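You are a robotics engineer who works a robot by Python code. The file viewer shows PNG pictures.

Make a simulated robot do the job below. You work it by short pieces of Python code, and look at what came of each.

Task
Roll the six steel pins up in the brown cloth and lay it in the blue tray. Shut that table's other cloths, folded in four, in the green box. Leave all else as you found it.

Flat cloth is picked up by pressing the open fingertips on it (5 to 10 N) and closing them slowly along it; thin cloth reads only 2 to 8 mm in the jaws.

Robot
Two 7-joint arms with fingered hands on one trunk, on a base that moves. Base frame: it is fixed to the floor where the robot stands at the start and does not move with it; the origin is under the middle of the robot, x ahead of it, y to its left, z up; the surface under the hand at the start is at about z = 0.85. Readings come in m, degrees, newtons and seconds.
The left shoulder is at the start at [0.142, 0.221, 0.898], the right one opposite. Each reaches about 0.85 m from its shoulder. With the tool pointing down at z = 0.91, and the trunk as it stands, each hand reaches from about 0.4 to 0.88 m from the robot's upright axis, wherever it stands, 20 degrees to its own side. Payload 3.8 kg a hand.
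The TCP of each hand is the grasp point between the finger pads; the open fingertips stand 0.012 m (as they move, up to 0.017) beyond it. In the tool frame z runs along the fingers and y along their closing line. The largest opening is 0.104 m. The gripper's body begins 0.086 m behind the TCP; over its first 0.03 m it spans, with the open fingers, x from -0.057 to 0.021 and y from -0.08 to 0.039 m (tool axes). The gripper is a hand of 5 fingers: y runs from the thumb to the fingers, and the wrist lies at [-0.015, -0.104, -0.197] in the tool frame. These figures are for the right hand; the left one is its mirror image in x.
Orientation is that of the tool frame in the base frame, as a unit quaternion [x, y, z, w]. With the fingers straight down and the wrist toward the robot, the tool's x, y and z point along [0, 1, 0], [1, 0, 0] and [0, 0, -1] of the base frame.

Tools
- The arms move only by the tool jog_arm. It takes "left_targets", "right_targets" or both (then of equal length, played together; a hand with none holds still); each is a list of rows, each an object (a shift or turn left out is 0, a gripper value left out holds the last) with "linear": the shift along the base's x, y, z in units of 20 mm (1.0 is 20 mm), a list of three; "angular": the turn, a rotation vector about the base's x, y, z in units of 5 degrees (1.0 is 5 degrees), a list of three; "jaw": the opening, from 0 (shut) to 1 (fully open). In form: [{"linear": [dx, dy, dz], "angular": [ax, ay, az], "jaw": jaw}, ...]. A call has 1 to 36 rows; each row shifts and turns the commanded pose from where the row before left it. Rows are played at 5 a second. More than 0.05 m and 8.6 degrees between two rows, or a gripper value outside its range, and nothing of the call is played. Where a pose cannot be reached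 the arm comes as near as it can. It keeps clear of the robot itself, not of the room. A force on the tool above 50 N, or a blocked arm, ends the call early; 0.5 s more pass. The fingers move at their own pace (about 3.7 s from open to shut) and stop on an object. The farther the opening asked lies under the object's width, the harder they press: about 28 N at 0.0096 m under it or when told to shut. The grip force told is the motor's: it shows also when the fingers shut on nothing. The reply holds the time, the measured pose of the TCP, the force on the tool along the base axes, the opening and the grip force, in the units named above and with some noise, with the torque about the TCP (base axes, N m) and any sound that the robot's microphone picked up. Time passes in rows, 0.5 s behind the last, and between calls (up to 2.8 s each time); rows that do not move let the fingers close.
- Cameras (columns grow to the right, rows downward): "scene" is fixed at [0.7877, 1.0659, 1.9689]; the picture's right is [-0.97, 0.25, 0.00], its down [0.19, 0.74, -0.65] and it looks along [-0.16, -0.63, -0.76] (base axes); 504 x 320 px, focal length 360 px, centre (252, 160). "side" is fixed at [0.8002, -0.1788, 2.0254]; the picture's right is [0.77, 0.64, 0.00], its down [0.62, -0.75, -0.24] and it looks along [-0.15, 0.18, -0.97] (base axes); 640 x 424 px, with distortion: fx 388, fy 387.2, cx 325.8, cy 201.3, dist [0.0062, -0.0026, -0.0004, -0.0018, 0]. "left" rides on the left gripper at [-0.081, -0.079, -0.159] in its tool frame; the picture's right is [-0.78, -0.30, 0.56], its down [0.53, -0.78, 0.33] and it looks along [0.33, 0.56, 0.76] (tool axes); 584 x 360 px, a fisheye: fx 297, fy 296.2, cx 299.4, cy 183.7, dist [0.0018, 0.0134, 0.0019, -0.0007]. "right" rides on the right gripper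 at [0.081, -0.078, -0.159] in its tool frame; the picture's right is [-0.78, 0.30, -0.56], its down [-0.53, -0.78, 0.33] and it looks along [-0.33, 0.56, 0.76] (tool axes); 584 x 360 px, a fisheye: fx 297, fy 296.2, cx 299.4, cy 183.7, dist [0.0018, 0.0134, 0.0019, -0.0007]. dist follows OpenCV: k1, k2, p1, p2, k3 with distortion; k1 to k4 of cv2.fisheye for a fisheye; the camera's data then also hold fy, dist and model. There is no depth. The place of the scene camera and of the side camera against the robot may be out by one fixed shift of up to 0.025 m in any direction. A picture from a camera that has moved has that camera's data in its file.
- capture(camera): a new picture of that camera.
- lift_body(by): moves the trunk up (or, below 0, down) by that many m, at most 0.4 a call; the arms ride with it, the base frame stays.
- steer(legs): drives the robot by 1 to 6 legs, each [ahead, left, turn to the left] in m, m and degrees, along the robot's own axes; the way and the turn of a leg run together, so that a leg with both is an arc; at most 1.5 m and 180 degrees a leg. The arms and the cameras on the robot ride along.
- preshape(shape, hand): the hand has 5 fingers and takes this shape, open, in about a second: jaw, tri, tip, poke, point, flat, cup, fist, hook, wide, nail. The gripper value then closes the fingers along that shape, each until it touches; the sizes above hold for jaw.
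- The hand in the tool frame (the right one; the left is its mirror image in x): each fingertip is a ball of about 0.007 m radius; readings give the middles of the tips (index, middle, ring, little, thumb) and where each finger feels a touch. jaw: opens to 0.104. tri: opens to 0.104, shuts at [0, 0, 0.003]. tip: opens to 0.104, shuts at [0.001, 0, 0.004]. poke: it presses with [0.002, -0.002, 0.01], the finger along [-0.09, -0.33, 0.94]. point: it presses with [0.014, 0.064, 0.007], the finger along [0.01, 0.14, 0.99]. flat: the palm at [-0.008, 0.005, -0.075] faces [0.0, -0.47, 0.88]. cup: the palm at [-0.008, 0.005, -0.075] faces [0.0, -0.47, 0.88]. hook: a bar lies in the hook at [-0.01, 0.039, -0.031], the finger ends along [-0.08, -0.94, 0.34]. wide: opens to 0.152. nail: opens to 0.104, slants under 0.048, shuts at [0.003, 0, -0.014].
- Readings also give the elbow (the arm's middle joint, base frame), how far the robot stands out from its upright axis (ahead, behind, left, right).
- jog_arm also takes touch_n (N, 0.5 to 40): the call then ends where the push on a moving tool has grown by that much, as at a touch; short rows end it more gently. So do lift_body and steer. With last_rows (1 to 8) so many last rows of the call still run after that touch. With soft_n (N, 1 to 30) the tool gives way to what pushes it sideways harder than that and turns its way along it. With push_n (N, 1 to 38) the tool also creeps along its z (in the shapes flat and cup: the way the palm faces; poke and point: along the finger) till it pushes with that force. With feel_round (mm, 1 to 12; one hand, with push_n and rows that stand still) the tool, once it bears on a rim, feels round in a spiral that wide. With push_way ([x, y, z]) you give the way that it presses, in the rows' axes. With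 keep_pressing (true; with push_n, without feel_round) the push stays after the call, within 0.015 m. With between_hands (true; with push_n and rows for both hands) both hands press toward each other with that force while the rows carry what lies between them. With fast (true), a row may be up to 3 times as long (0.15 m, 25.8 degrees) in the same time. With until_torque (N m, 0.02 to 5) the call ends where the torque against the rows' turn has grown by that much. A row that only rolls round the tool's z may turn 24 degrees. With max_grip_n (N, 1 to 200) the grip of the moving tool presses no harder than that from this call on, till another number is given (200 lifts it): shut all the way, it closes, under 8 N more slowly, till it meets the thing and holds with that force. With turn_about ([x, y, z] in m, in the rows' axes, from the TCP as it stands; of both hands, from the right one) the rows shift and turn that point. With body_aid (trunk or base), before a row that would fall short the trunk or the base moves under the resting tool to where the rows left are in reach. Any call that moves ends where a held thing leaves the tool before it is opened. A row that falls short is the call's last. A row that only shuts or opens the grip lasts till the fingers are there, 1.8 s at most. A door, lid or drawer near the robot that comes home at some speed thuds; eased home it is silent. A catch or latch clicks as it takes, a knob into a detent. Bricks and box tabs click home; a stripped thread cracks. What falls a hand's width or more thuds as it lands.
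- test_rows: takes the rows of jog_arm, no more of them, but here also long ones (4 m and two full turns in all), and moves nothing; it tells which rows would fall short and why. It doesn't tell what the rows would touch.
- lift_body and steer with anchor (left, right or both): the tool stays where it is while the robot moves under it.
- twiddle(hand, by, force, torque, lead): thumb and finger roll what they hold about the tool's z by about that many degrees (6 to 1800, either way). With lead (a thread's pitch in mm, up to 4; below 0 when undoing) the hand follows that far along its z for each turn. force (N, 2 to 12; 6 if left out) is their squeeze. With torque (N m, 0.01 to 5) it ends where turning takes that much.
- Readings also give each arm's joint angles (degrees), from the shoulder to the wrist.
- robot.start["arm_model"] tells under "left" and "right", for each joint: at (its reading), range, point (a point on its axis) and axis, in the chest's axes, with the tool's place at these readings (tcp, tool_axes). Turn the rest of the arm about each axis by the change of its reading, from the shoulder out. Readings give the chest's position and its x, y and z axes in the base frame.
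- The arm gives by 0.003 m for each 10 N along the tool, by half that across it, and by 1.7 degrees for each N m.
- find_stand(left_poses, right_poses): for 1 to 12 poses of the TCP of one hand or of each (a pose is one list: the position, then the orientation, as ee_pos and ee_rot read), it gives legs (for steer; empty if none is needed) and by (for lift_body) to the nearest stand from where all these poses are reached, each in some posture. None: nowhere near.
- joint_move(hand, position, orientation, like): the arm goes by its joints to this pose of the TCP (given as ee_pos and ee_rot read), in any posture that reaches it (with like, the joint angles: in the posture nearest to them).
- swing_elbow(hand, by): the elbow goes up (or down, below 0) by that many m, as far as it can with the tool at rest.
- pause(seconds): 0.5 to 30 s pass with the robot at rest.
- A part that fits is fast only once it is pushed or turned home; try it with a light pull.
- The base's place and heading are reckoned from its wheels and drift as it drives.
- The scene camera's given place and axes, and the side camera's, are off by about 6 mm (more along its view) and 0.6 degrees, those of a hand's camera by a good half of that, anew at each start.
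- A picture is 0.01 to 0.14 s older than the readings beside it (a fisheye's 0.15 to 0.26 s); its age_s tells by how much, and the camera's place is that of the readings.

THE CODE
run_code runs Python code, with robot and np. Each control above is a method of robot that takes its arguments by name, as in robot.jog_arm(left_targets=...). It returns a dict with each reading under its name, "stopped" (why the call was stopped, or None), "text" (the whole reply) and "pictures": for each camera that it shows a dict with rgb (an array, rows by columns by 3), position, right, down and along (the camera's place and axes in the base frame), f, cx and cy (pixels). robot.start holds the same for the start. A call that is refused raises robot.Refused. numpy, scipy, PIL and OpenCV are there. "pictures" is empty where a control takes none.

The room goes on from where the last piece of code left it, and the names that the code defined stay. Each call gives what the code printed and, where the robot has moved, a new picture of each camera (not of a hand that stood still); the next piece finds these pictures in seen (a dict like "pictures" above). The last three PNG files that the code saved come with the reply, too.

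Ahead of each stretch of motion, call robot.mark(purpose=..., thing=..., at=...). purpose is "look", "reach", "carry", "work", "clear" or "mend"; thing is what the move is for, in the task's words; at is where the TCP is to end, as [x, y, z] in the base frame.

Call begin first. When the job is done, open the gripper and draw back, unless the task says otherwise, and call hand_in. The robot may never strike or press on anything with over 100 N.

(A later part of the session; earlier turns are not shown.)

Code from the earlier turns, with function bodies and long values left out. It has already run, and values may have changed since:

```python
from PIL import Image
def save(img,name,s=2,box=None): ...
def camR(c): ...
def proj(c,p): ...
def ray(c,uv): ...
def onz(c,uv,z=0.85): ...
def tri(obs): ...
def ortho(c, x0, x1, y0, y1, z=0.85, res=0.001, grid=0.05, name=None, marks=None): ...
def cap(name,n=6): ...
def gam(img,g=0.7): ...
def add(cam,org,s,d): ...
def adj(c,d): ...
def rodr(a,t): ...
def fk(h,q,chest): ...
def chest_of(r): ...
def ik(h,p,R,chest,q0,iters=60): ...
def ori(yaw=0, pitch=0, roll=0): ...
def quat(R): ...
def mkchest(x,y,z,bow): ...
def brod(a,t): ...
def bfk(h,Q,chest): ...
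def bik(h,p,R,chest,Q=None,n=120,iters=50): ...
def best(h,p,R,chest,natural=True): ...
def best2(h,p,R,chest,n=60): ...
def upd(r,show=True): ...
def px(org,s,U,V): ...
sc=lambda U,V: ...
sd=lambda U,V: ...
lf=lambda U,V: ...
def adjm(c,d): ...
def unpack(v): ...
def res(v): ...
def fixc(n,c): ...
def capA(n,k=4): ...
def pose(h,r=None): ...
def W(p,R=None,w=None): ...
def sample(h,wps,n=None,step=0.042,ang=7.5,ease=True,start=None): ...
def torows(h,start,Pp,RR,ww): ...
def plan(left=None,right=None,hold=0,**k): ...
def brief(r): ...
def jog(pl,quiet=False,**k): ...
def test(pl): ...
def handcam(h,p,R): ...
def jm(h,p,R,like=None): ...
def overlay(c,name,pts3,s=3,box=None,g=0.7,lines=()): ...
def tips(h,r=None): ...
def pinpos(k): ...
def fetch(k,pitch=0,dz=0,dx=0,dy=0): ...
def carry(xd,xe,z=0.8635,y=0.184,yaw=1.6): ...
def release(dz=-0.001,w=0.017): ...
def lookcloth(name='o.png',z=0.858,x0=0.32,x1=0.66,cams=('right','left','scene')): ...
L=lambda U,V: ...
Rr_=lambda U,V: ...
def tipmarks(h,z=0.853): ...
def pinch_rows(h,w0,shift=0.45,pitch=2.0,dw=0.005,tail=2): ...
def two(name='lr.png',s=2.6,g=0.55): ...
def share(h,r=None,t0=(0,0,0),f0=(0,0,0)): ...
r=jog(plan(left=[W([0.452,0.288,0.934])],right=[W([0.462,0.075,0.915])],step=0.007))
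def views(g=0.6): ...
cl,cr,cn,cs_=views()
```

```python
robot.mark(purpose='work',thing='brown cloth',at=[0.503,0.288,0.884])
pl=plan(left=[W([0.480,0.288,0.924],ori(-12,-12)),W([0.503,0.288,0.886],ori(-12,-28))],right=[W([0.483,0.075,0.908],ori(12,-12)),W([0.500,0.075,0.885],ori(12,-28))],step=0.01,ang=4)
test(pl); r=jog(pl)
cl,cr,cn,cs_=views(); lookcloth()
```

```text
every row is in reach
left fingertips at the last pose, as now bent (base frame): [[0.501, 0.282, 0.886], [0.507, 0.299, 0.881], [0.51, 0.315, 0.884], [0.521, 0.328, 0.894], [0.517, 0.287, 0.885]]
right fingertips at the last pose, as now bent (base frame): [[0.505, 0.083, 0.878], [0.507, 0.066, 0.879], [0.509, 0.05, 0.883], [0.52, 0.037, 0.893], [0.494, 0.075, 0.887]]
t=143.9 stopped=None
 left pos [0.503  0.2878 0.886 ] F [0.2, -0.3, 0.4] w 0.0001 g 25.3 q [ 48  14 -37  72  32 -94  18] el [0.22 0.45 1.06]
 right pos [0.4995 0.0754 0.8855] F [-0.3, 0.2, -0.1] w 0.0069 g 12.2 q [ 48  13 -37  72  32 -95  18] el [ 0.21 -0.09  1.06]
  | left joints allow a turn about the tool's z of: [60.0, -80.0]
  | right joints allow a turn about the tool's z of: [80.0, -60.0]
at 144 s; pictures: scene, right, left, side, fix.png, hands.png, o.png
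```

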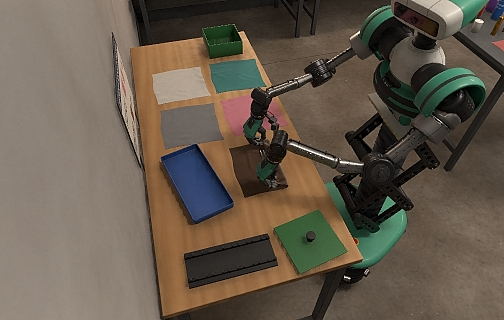

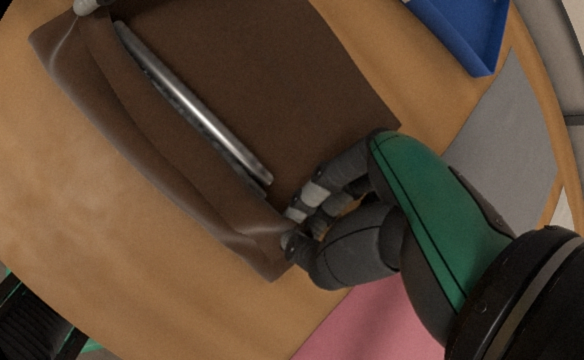

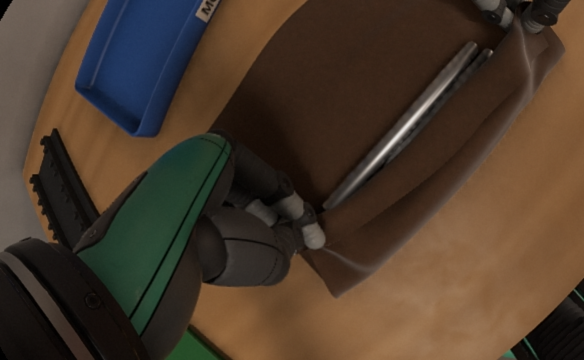

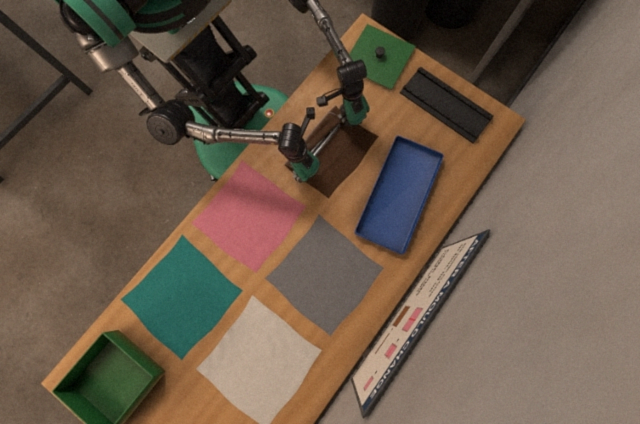

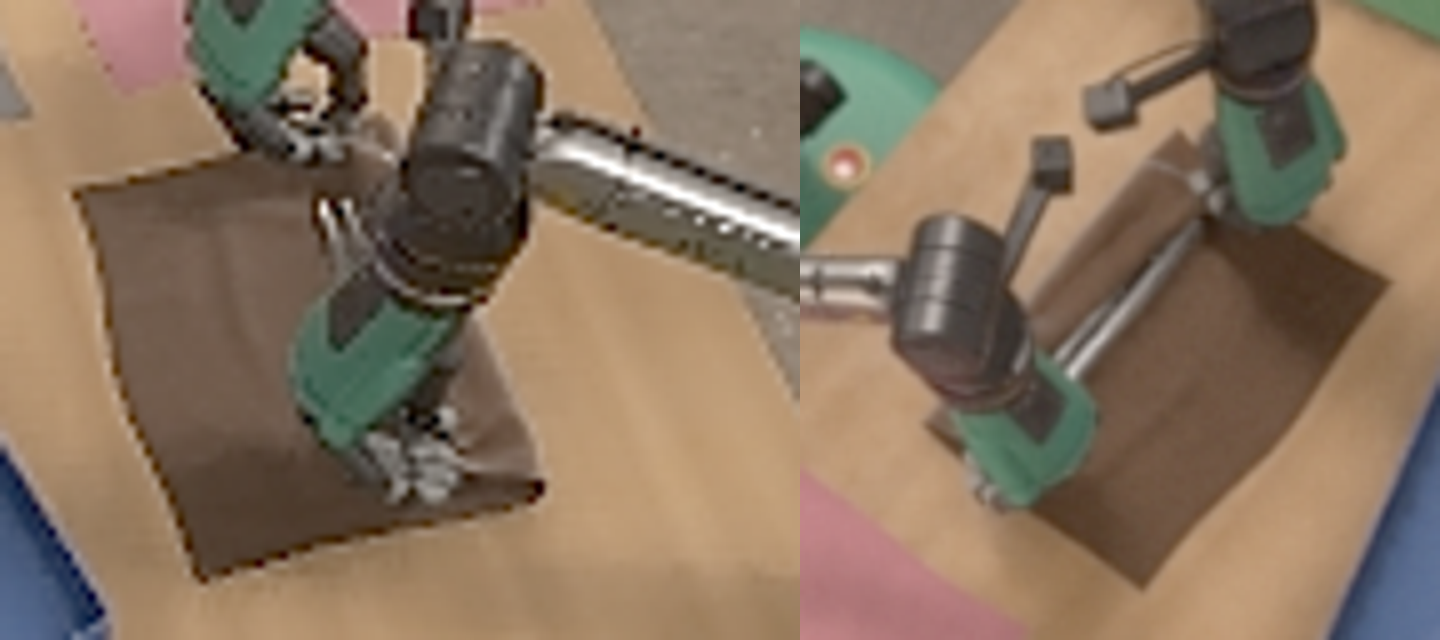

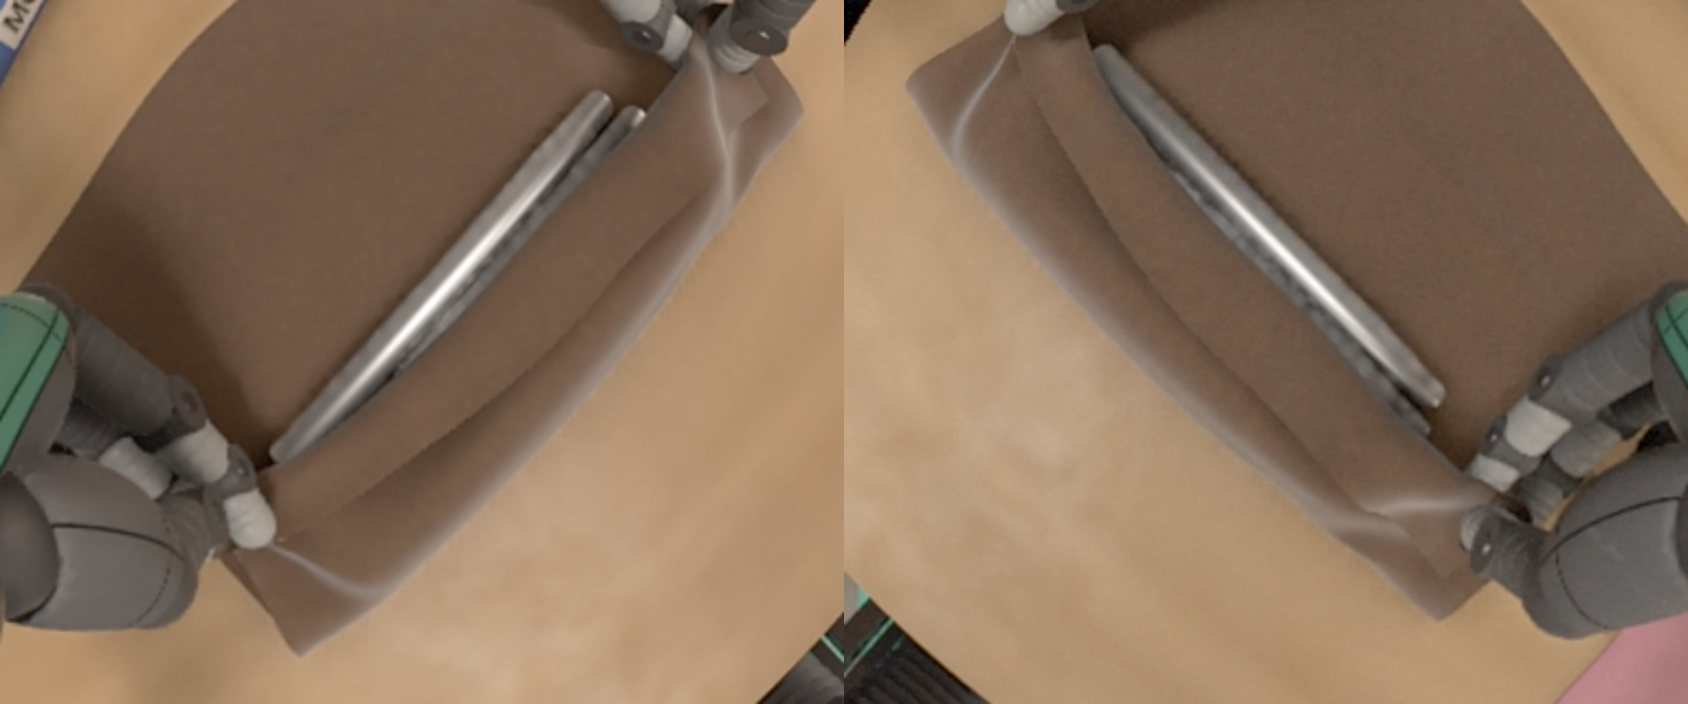

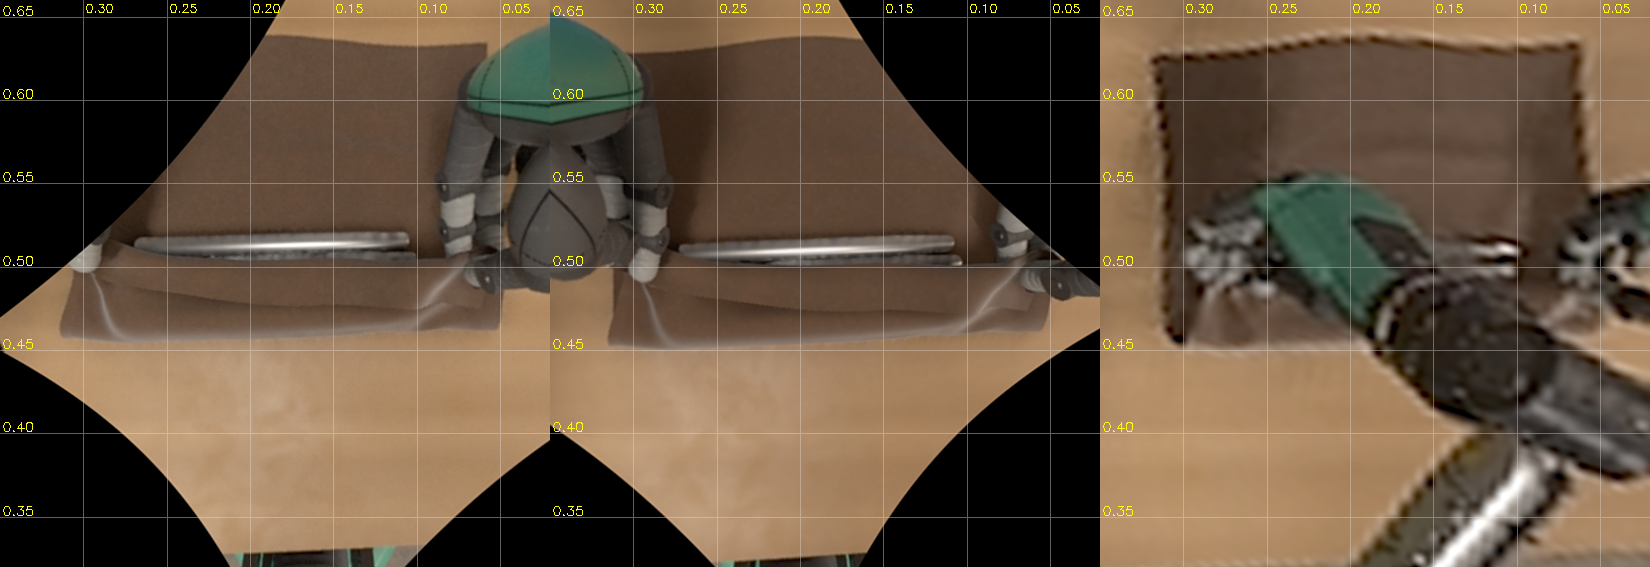

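```python
robot.mark(purpose='clear',thing='brown cloth',at=[0.53,0.288,0.915])
J=lambda w:w/0.104
L_=[{'linear':[0.25,0,-0.2]},{'linear':[0.2,0,-0.2]},{'jaw':J(0.03)},{},{},{},{'linear':[0,0,0.2]},{'linear':[0.1,0,0.5]},{'linear':[0.3,0,0.7]},{'linear':[0.5,0,0.5]}]
R_=[{'linear':[0.1,0,-0.2]},{'linear':[0.1,0,-0.15]},{'jaw':J(0.03)},{},{},{},{'linear':[0,0,0.2]},{'linear':[0.1,0,0.5]},{'linear':[0.3,0,0.7]},{'linear':[0.5,0,0.5]}]
fx=lambda rows:[x if x else {'linear':[0,0,0]} for x in rows]
r=jog({'left_targets':fx(L_),'right_targets':fx(R_)},max_grip_n=12); print(r['left_fingertips'])
cl,cr,cn,cs_=views(); lookcloth()
```

```text
t=147.8 stopped=None
 left pos [0.53   0.2879 0.9167] F [0.4, -0.1, 0.0] w 0.0301 g 0.1 q [ 56  12 -40  64  37 -94  17] el [0.24 0.45 1.09]
 right pos [0.5218 0.0752 0.9159] F [0.0, 0.2, -0.1] w 0.0298 g 0.1 q [ 55  13 -40  67  36 -95  18] el [ 0.24 -0.09  1.09]
  | left joints allow a turn about the tool's z of: [50.0, -70.0]
  | right joints allow a turn about the tool's z of: [70.0, -60.0]
[[-0.0055, 0.0223, 0.0026], [0.0113, 0.0217, 0.0041], [0.0272, 0.0227, 0.0001], [0.0435, 0.0239, -0.0117], [-0.0001, -0.0234, 0.0025]]
at 148 s; pictures: scene, right, left, side, fix.png, hands.png, o.png
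```

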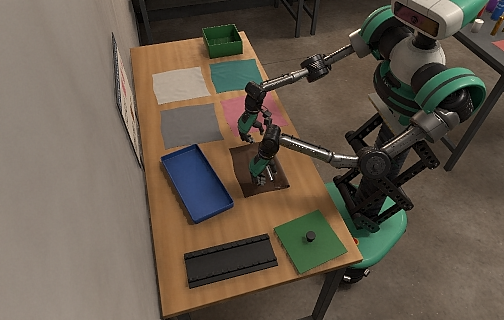

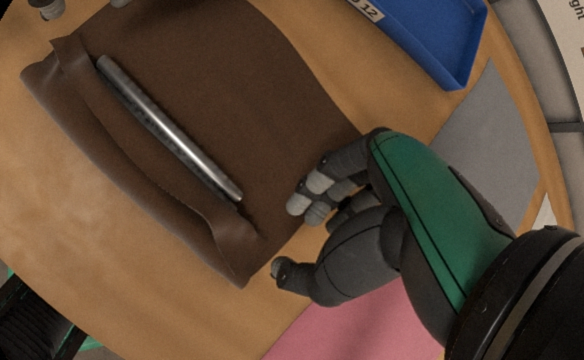

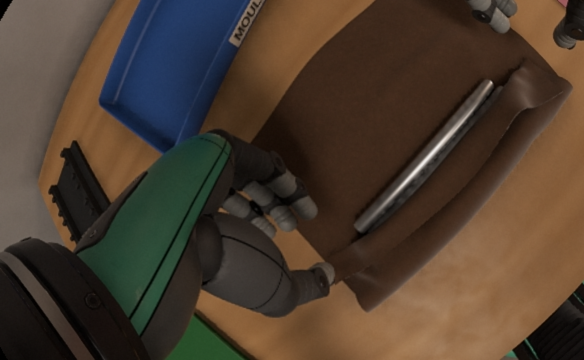

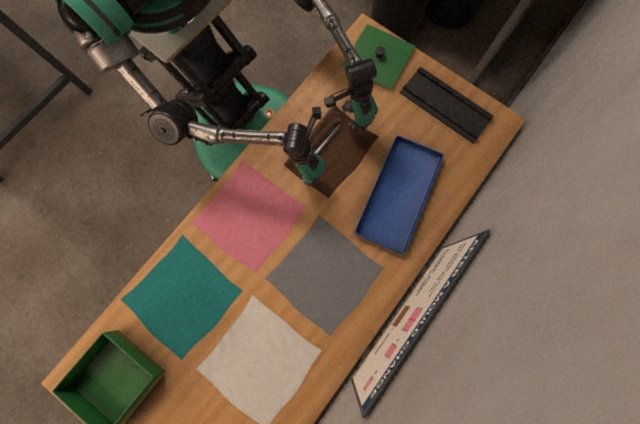

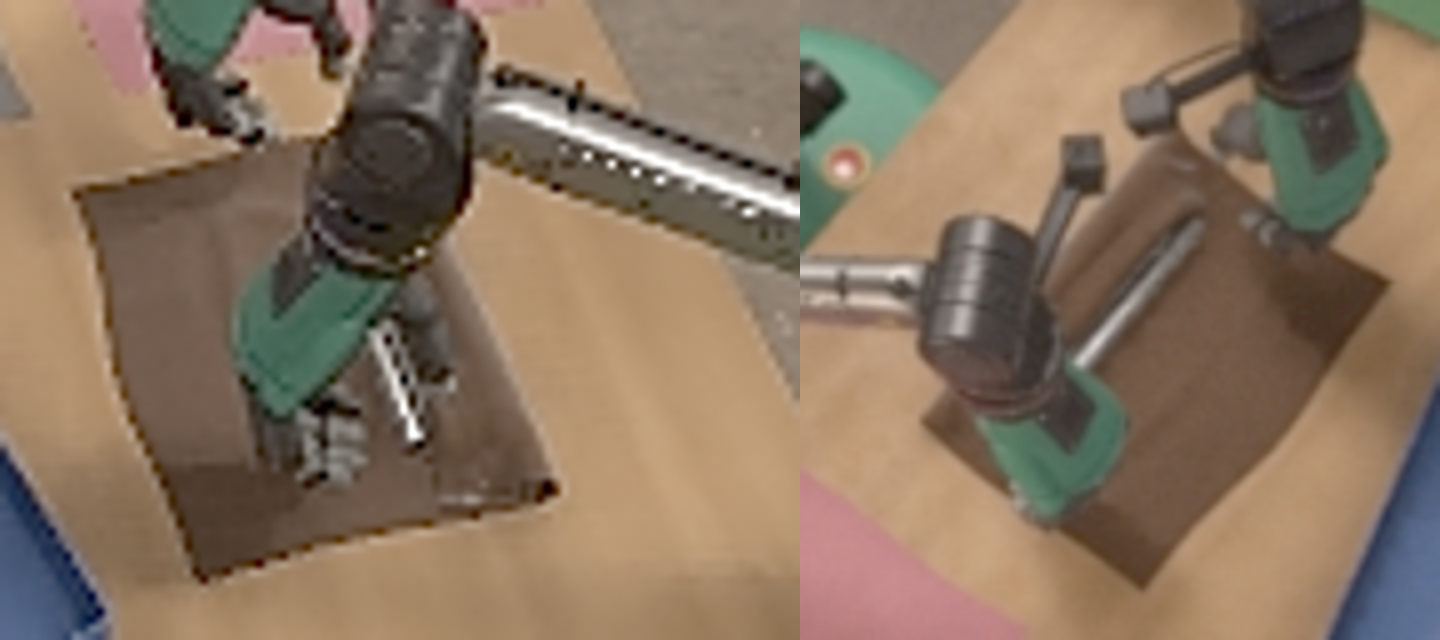

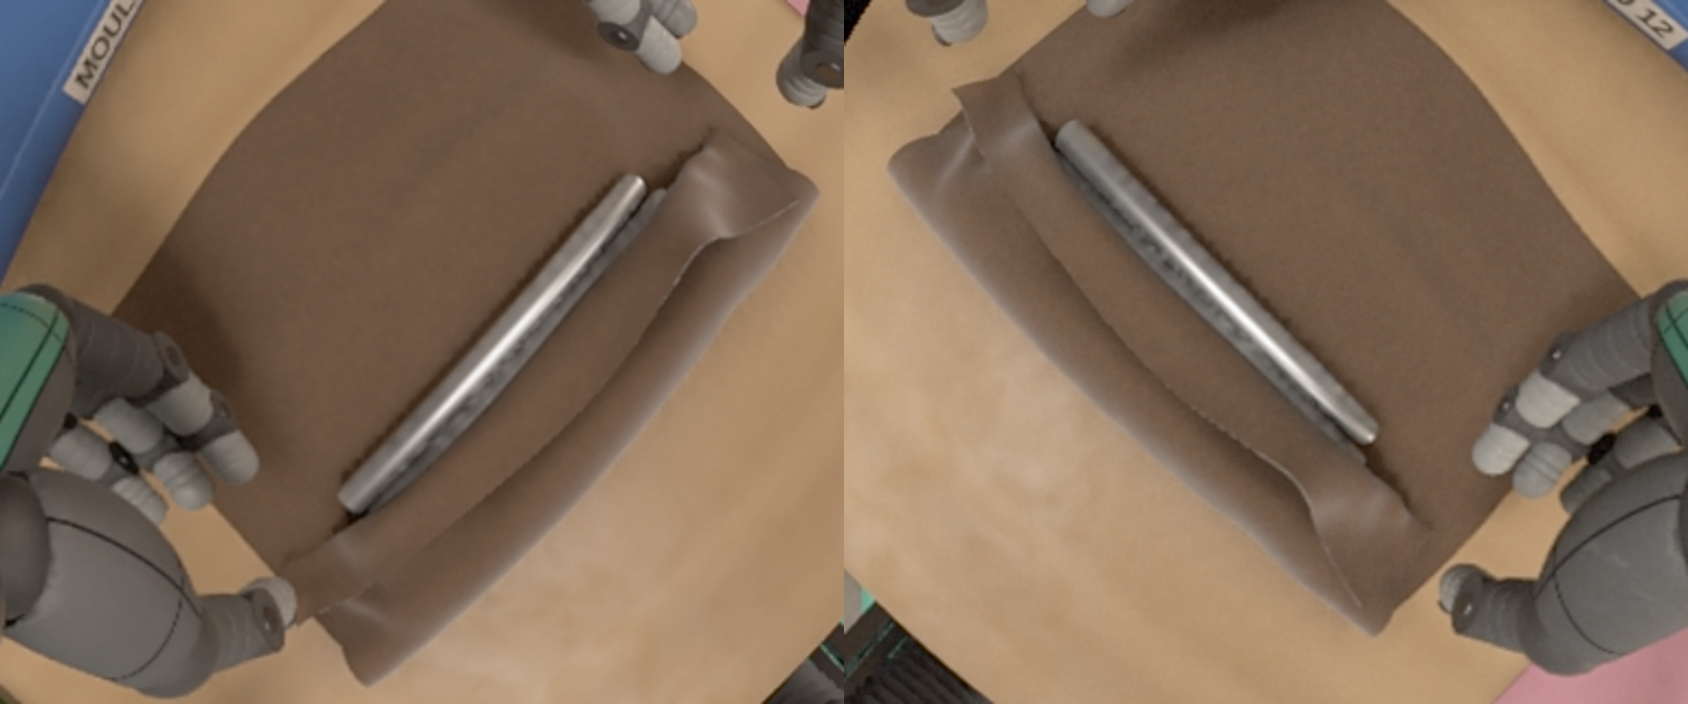

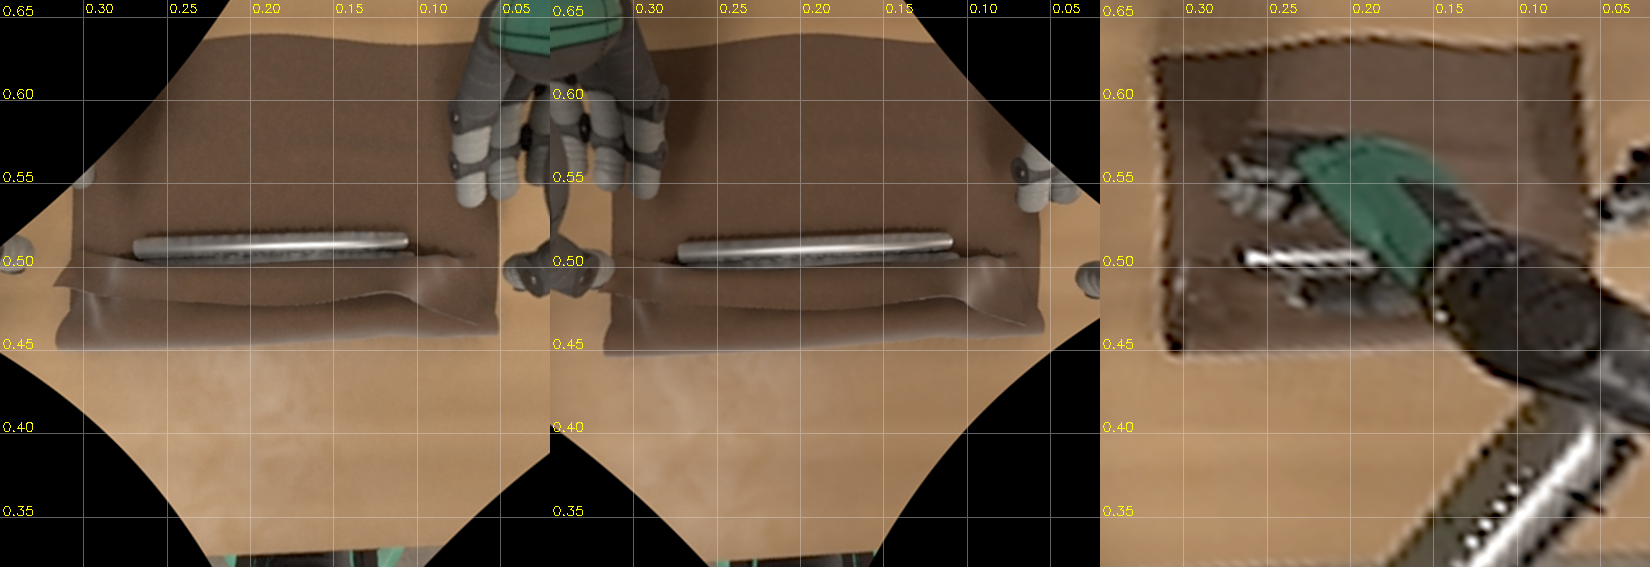

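```python
robot.mark(purpose='reach',thing='brown cloth',at=[0.598,0.28,0.861])
pl=plan(left=[W([0.585,0.282,0.895],ori(-10,-6)),W([0.598,0.280,0.870],ori(-10,0))],right=[W([0.59,0.085,0.897],ori(10,-6)),W([0.604,0.087,0.873],ori(10,0))],step=0.02,ang=5)
r=jog(pl)
def hover(x0,x1,yl,yr,res=0.0003):
    cl=capA('left'); cr=capA('right')
    a=ortho(cl,x0,x1,yl-0.09,yl+0.09,z=0.853,res=res,grid=0.02,marks=tipmarks('left')); b=ortho(cr,x0,x1,yr-0.09,yr+0.09,z=0.854,res=res,grid=0.02,marks=tipmarks('right'))
    Image.fromarray(gam(np.hstack([a,b]))).save('o.png'); return cl,cr
cl,cr=hover(0.44,0.68,0.26,0.11)
Z={h:(np.array(r[h+'_ft_torque']),np.array(r[h+'_force'])) for h in ('left','right')}
```

```text
t=149.8 stopped=None
 left pos [0.5977 0.2804 0.8697] F [0.1, -0.3, 0.7] w 0.0301 g 0.2 q [ 45  16 -41  71  23 -63  23] el [0.2  0.46 1.05]
 right pos [0.6037 0.0871 0.8729] F [0.3, 0.1, -0.3] w 0.0298 g 0.1 q [ 47  14 -41  68  23 -62  22] el [ 0.21 -0.09  1.06]
  | left joints allow a turn about the tool's z of: [60.0, -80.0]
  | right joints allow a turn about the tool's z of: [70.0, -60.0]
at 150 s; pictures: scene, right, left, side, o.png
```

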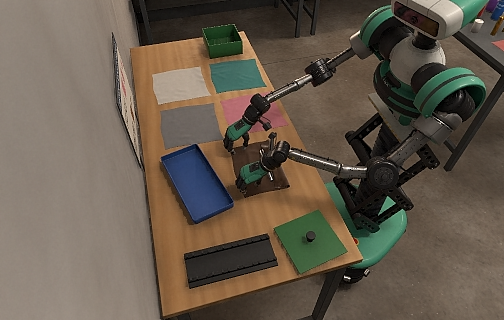

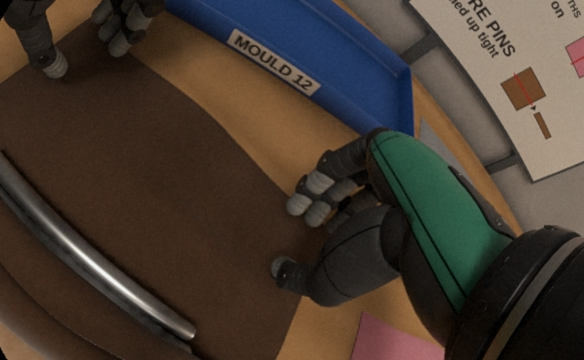

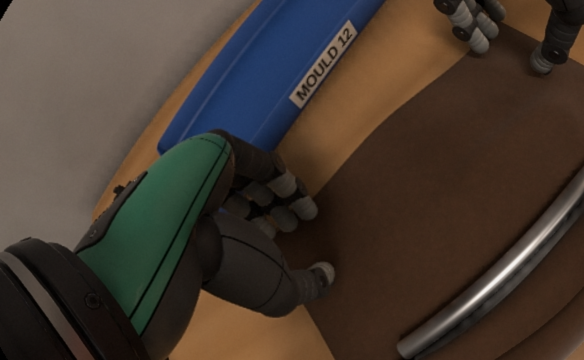

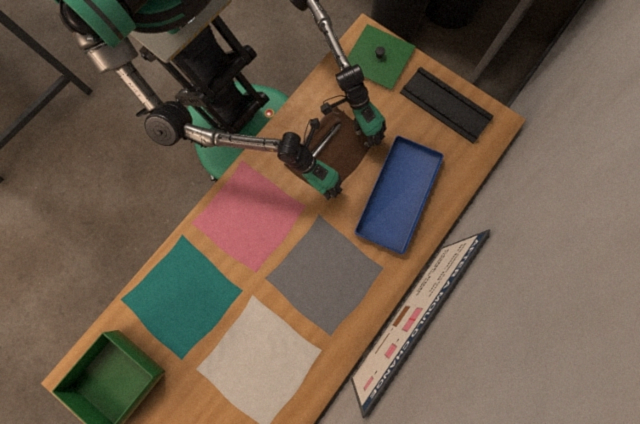

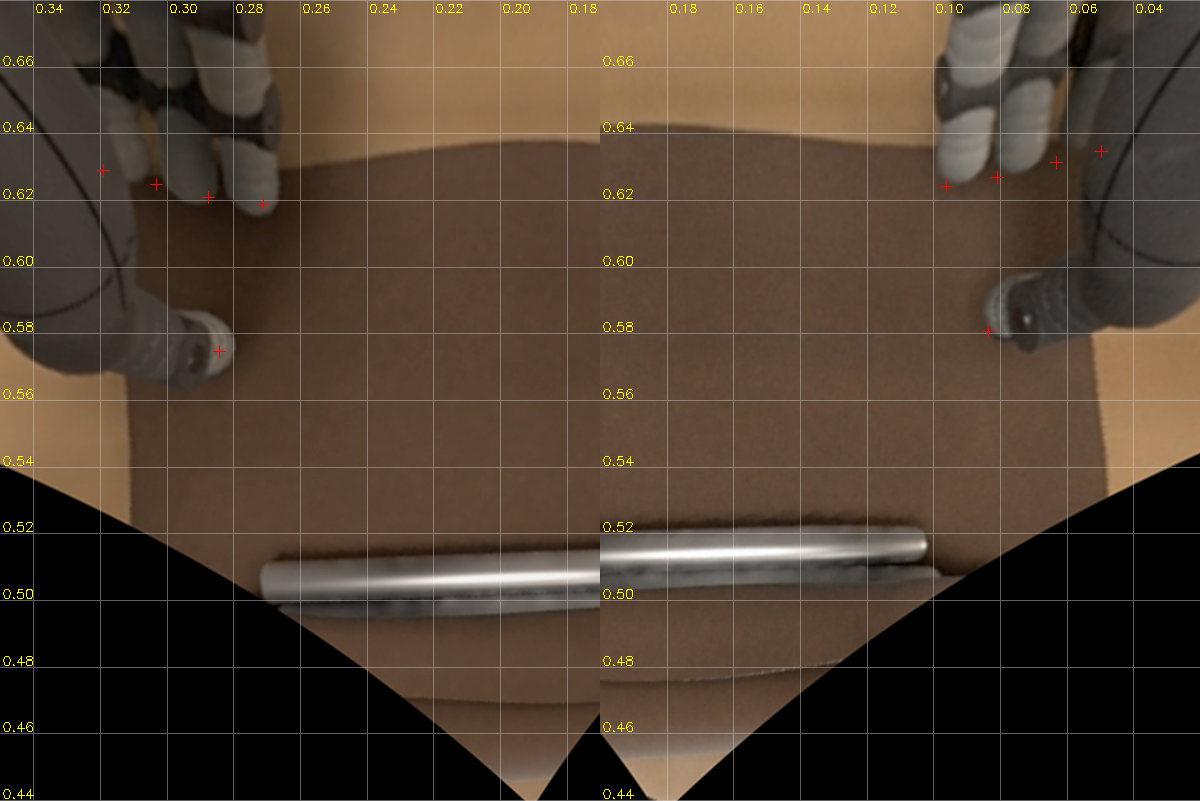

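```python
pl={'left_targets':[{'linear':[0.05,0,-0.3]},{'linear':[0,0,-0.08]}]+[{'linear':[0,0,0]}]*4,'right_targets':[{'linear':[0.15,0,-0.3]},{'linear':[0,0,-0.08]}]+[{'linear':[0,0,0]}]*4}
r=jog(pl,push_n=8)
for h in Z: share(h,t0=Z[h][0],f0=Z[h][1])
```

```text
t=151.6 stopped=None
 left pos [0.5978 0.2792 0.861 ] F [-0.1, -0.3, 8.2] w 0.0290 g 0.1 q [ 45  16 -41  69  22 -61  23] el [0.2  0.46 1.05]
 right pos [0.6066 0.0881 0.8665] F [-1.3, -0.6, 9.6] w 0.0282 g 0.1 q [ 47  14 -41  66  23 -60  22] el [ 0.21 -0.09  1.06]
  | left_mean force: [0.14, 0.08, 8.69]
  | right_mean force: [-0.28, -0.44, 8.78]
  | left joints allow a turn about the tool's z of: [60.0, -80.0]
  | right joints allow a turn about the tool's z of: [70.0, -60.0]
left F [0.  0.4 8. ] centre of push x 0.0037 y 0.0131 thumb share 0.18 tips z [0.0036 0.0043 0.0001 0.0025] y [ 0.0212  0.0215 -0.0234]
right F [-0.6 -0.5  9.1] centre of push x 0.0027 y 0.0001 thumb share 0.48 tips z [0.0033 0.0037 0.     0.003 ] y [ 0.0219  0.0217 -0.0232]
at 152 s; pictures: scene, right, left, side
```

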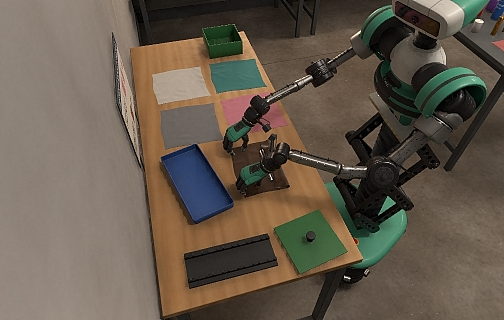

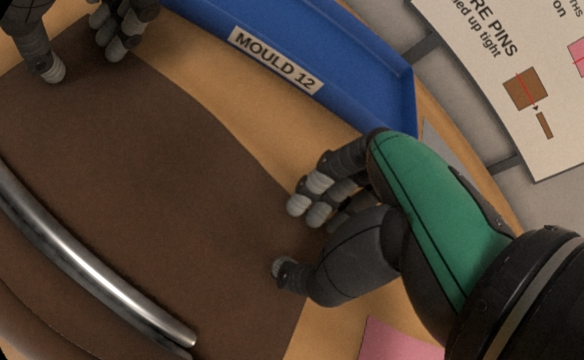

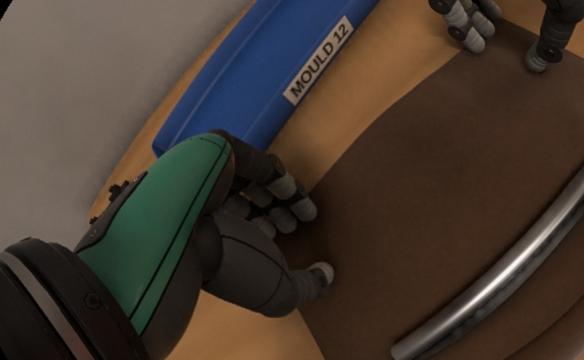

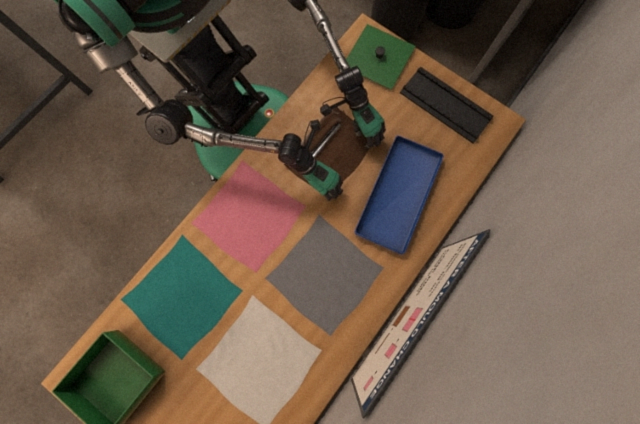

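```python
robot.mark(purpose='work',thing='brown cloth',at=[0.585,0.282,0.861])
r=jog({'left_targets':pinch_rows('left',0.029,shift=-0.45,pitch=0),'right_targets':pinch_rows('right',0.029,shift=-0.45,pitch=-0.4)},push_n=8,max_grip_n=13); print(r['left_fingertips'],r['right_fingertips'])
cl,cr,cn,cs_=views()
```

```text
t=153.7 stopped=None
 left pos [0.5865 0.2807 0.8615] F [-0.3, -1.4, 11.1] w 0.0000 g 10.2 q [ 43  17 -41  73  22 -62  24] el [0.2  0.47 1.04]
 right pos [0.5948 0.087  0.8664] F [1.8, 1.4, 8.5] w 0.0000 g 12.9 q [ 45  15 -41  70  23 -62  23] el [ 0.2  -0.1   1.05]
  | left_mean force: [1.93, -2.03, 9.04]
  | left_touch: [-, -, -, -, [-0.0038, -0.0075, 0.0107]]
  | right_mean force: [2.37, 1.83, 9.18]
  | left joints allow a turn about the tool's z of: [70.0, -80.0]
  | right joints allow a turn about the tool's z of: [80.0, -60.0]
[[-0.0073, 0.0037, 0.0054], [0.0112, 0.0037, 0.0039], [0.0274, 0.0004, -0.0003], [0.0427, 0.002, -0.0125], [-0.0002, -0.005, 0.0036]] [[0.0058, 0.0044, 0.0048], [-0.0107, 0.002, 0.0039], [-0.0286, -0.0004, 0.0002], [-0.0423, 0.0017, -0.0119], [0.0006, -0.0019, 0.0035]]
at 154 s; pictures: scene, right, left, side, fix.png, hands.png
```

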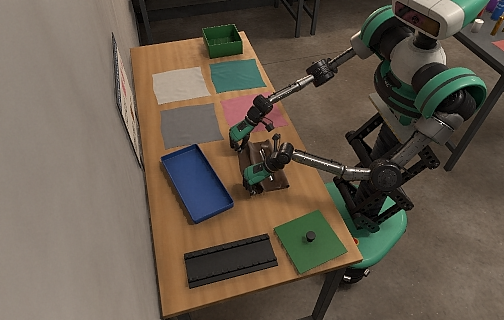

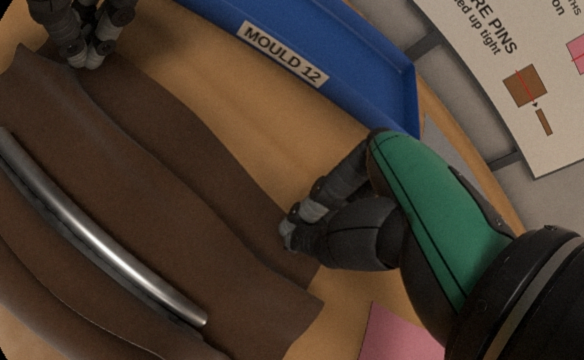

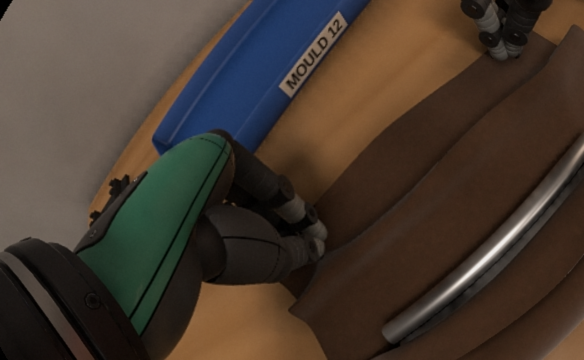

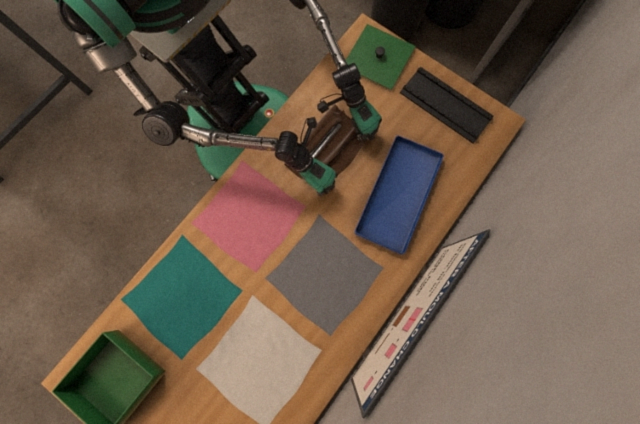

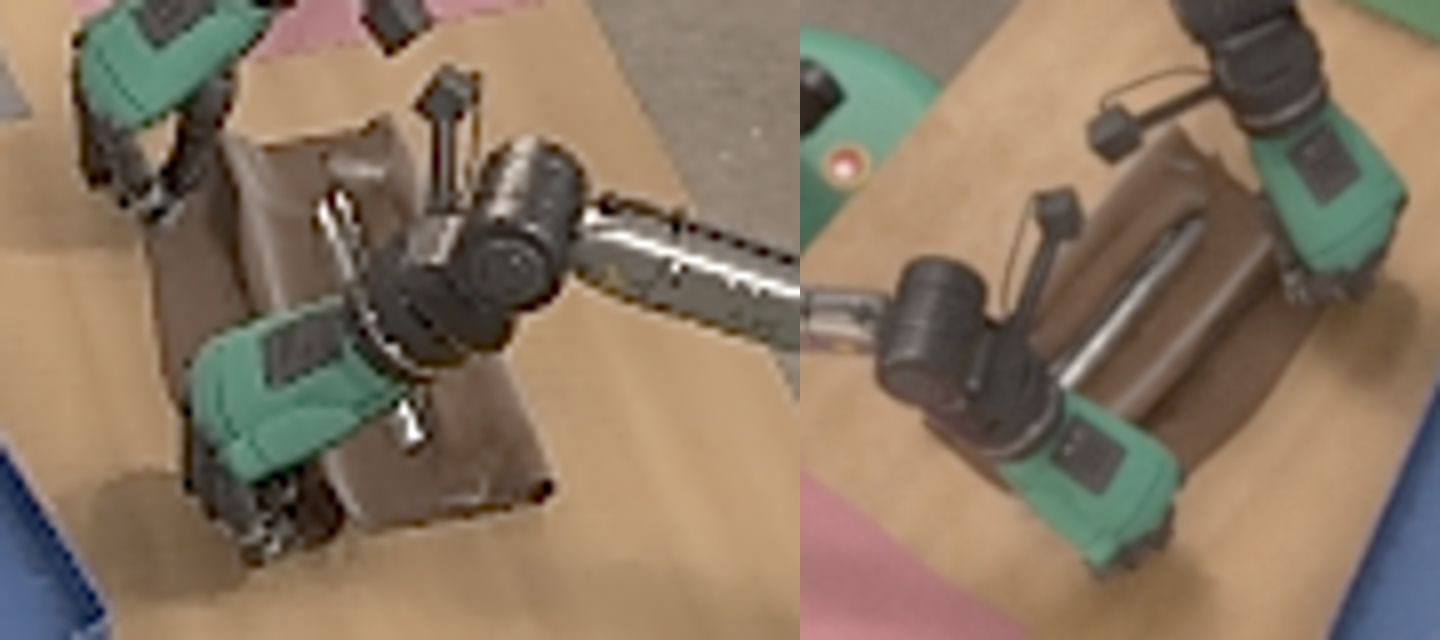

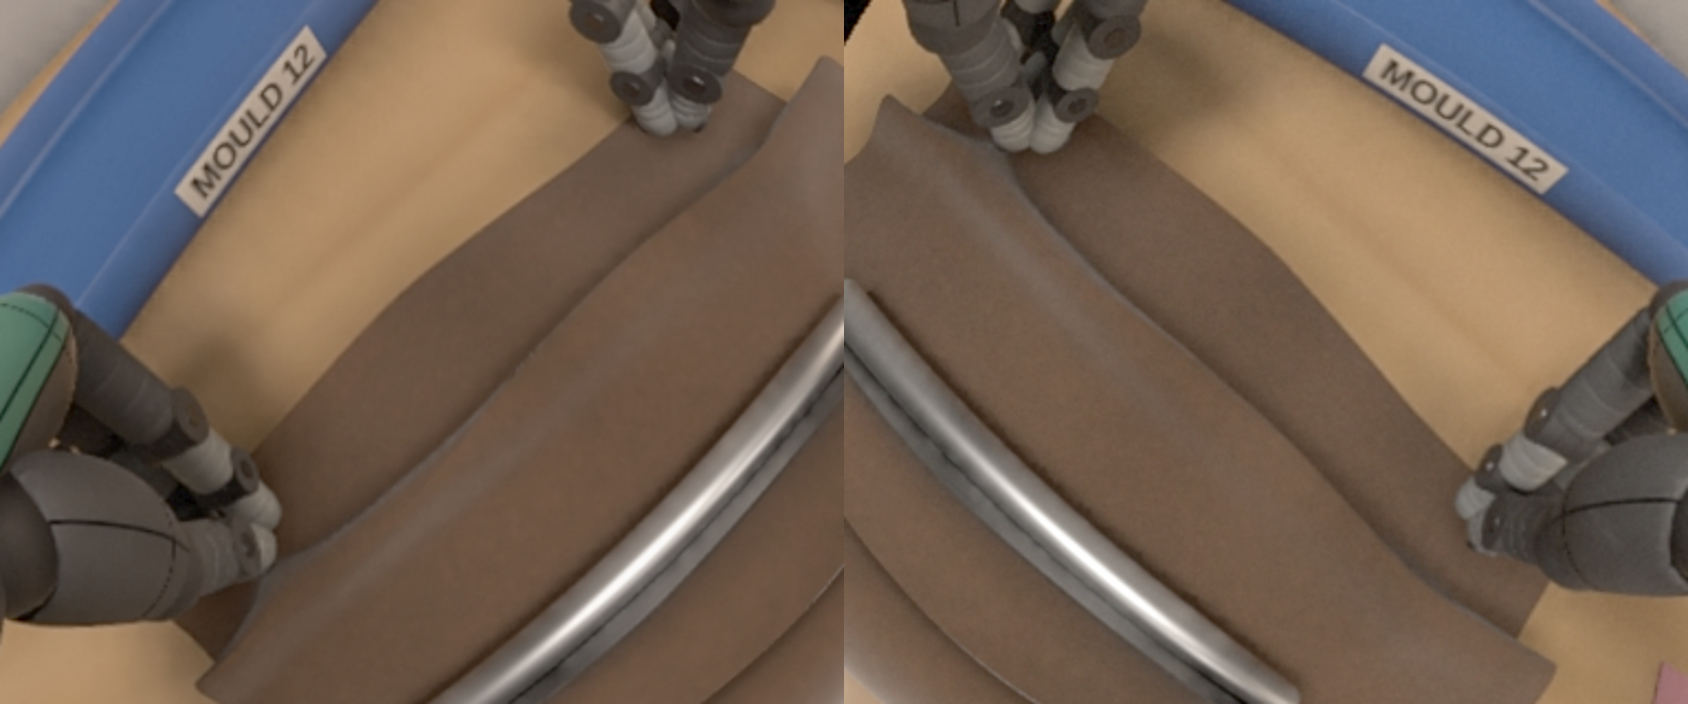

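```python
robot.mark(purpose='mend',thing='brown cloth',at=[0.562,0.284,0.861])
L_=[{'linear':[0,0,0.4]},{'linear':[0,0,0.6],'jaw':J(0.056)},{'linear':[-0.1,0,0.3]}]+[{'linear':[-0.16,0.03,0]}]*7
R_=[{'linear':[0,0,0.4]},{'linear':[0,0,0.6],'jaw':J(0.056)},{'linear':[-0.1,0,0.3]}]+[{'linear':[-0.16,-0.03,0]}]*7
r=jog({'left_targets':L_,'right_targets':R_}); print(r['left_fingertips'],r['right_fingertips'])
cl,cr=hover(0.44,0.68,0.26,0.11); views();
```

```text
t=156.5 stopped=None
 left pos [0.5616 0.2872 0.881 ] F [0.4, -0.4, 0.6] w 0.0555 g 0.1 q [ 40  21 -39  84  22 -68  26] el [0.18 0.49 1.04]
 right pos [0.5697 0.0809 0.8861] F [0.1, 0.2, 0.0] w 0.0550 g 0.1 q [ 42  19 -40  81  22 -68  25] el [ 0.19 -0.12  1.04]
  | left joints allow a turn about the tool's z of: [90.0, -100.0]
  | right joints allow a turn about the tool's z of: [90.0, -80.0]
[[-0.0058, 0.0349, 0.0047], [0.0111, 0.0351, 0.0052], [0.0266, 0.0348, 0.0001], [0.0426, 0.037, -0.0129], [0.0, -0.0364, 0.0026]] [[0.0058, 0.0347, 0.0044], [-0.0108, 0.0352, 0.0045], [-0.0277, 0.0357, 0.0], [-0.0432, 0.038, -0.0117], [0.0002, -0.0358, 0.0026]]
at 156 s; pictures: scene, right, left, side, o.png, fix.png, hands.png
```

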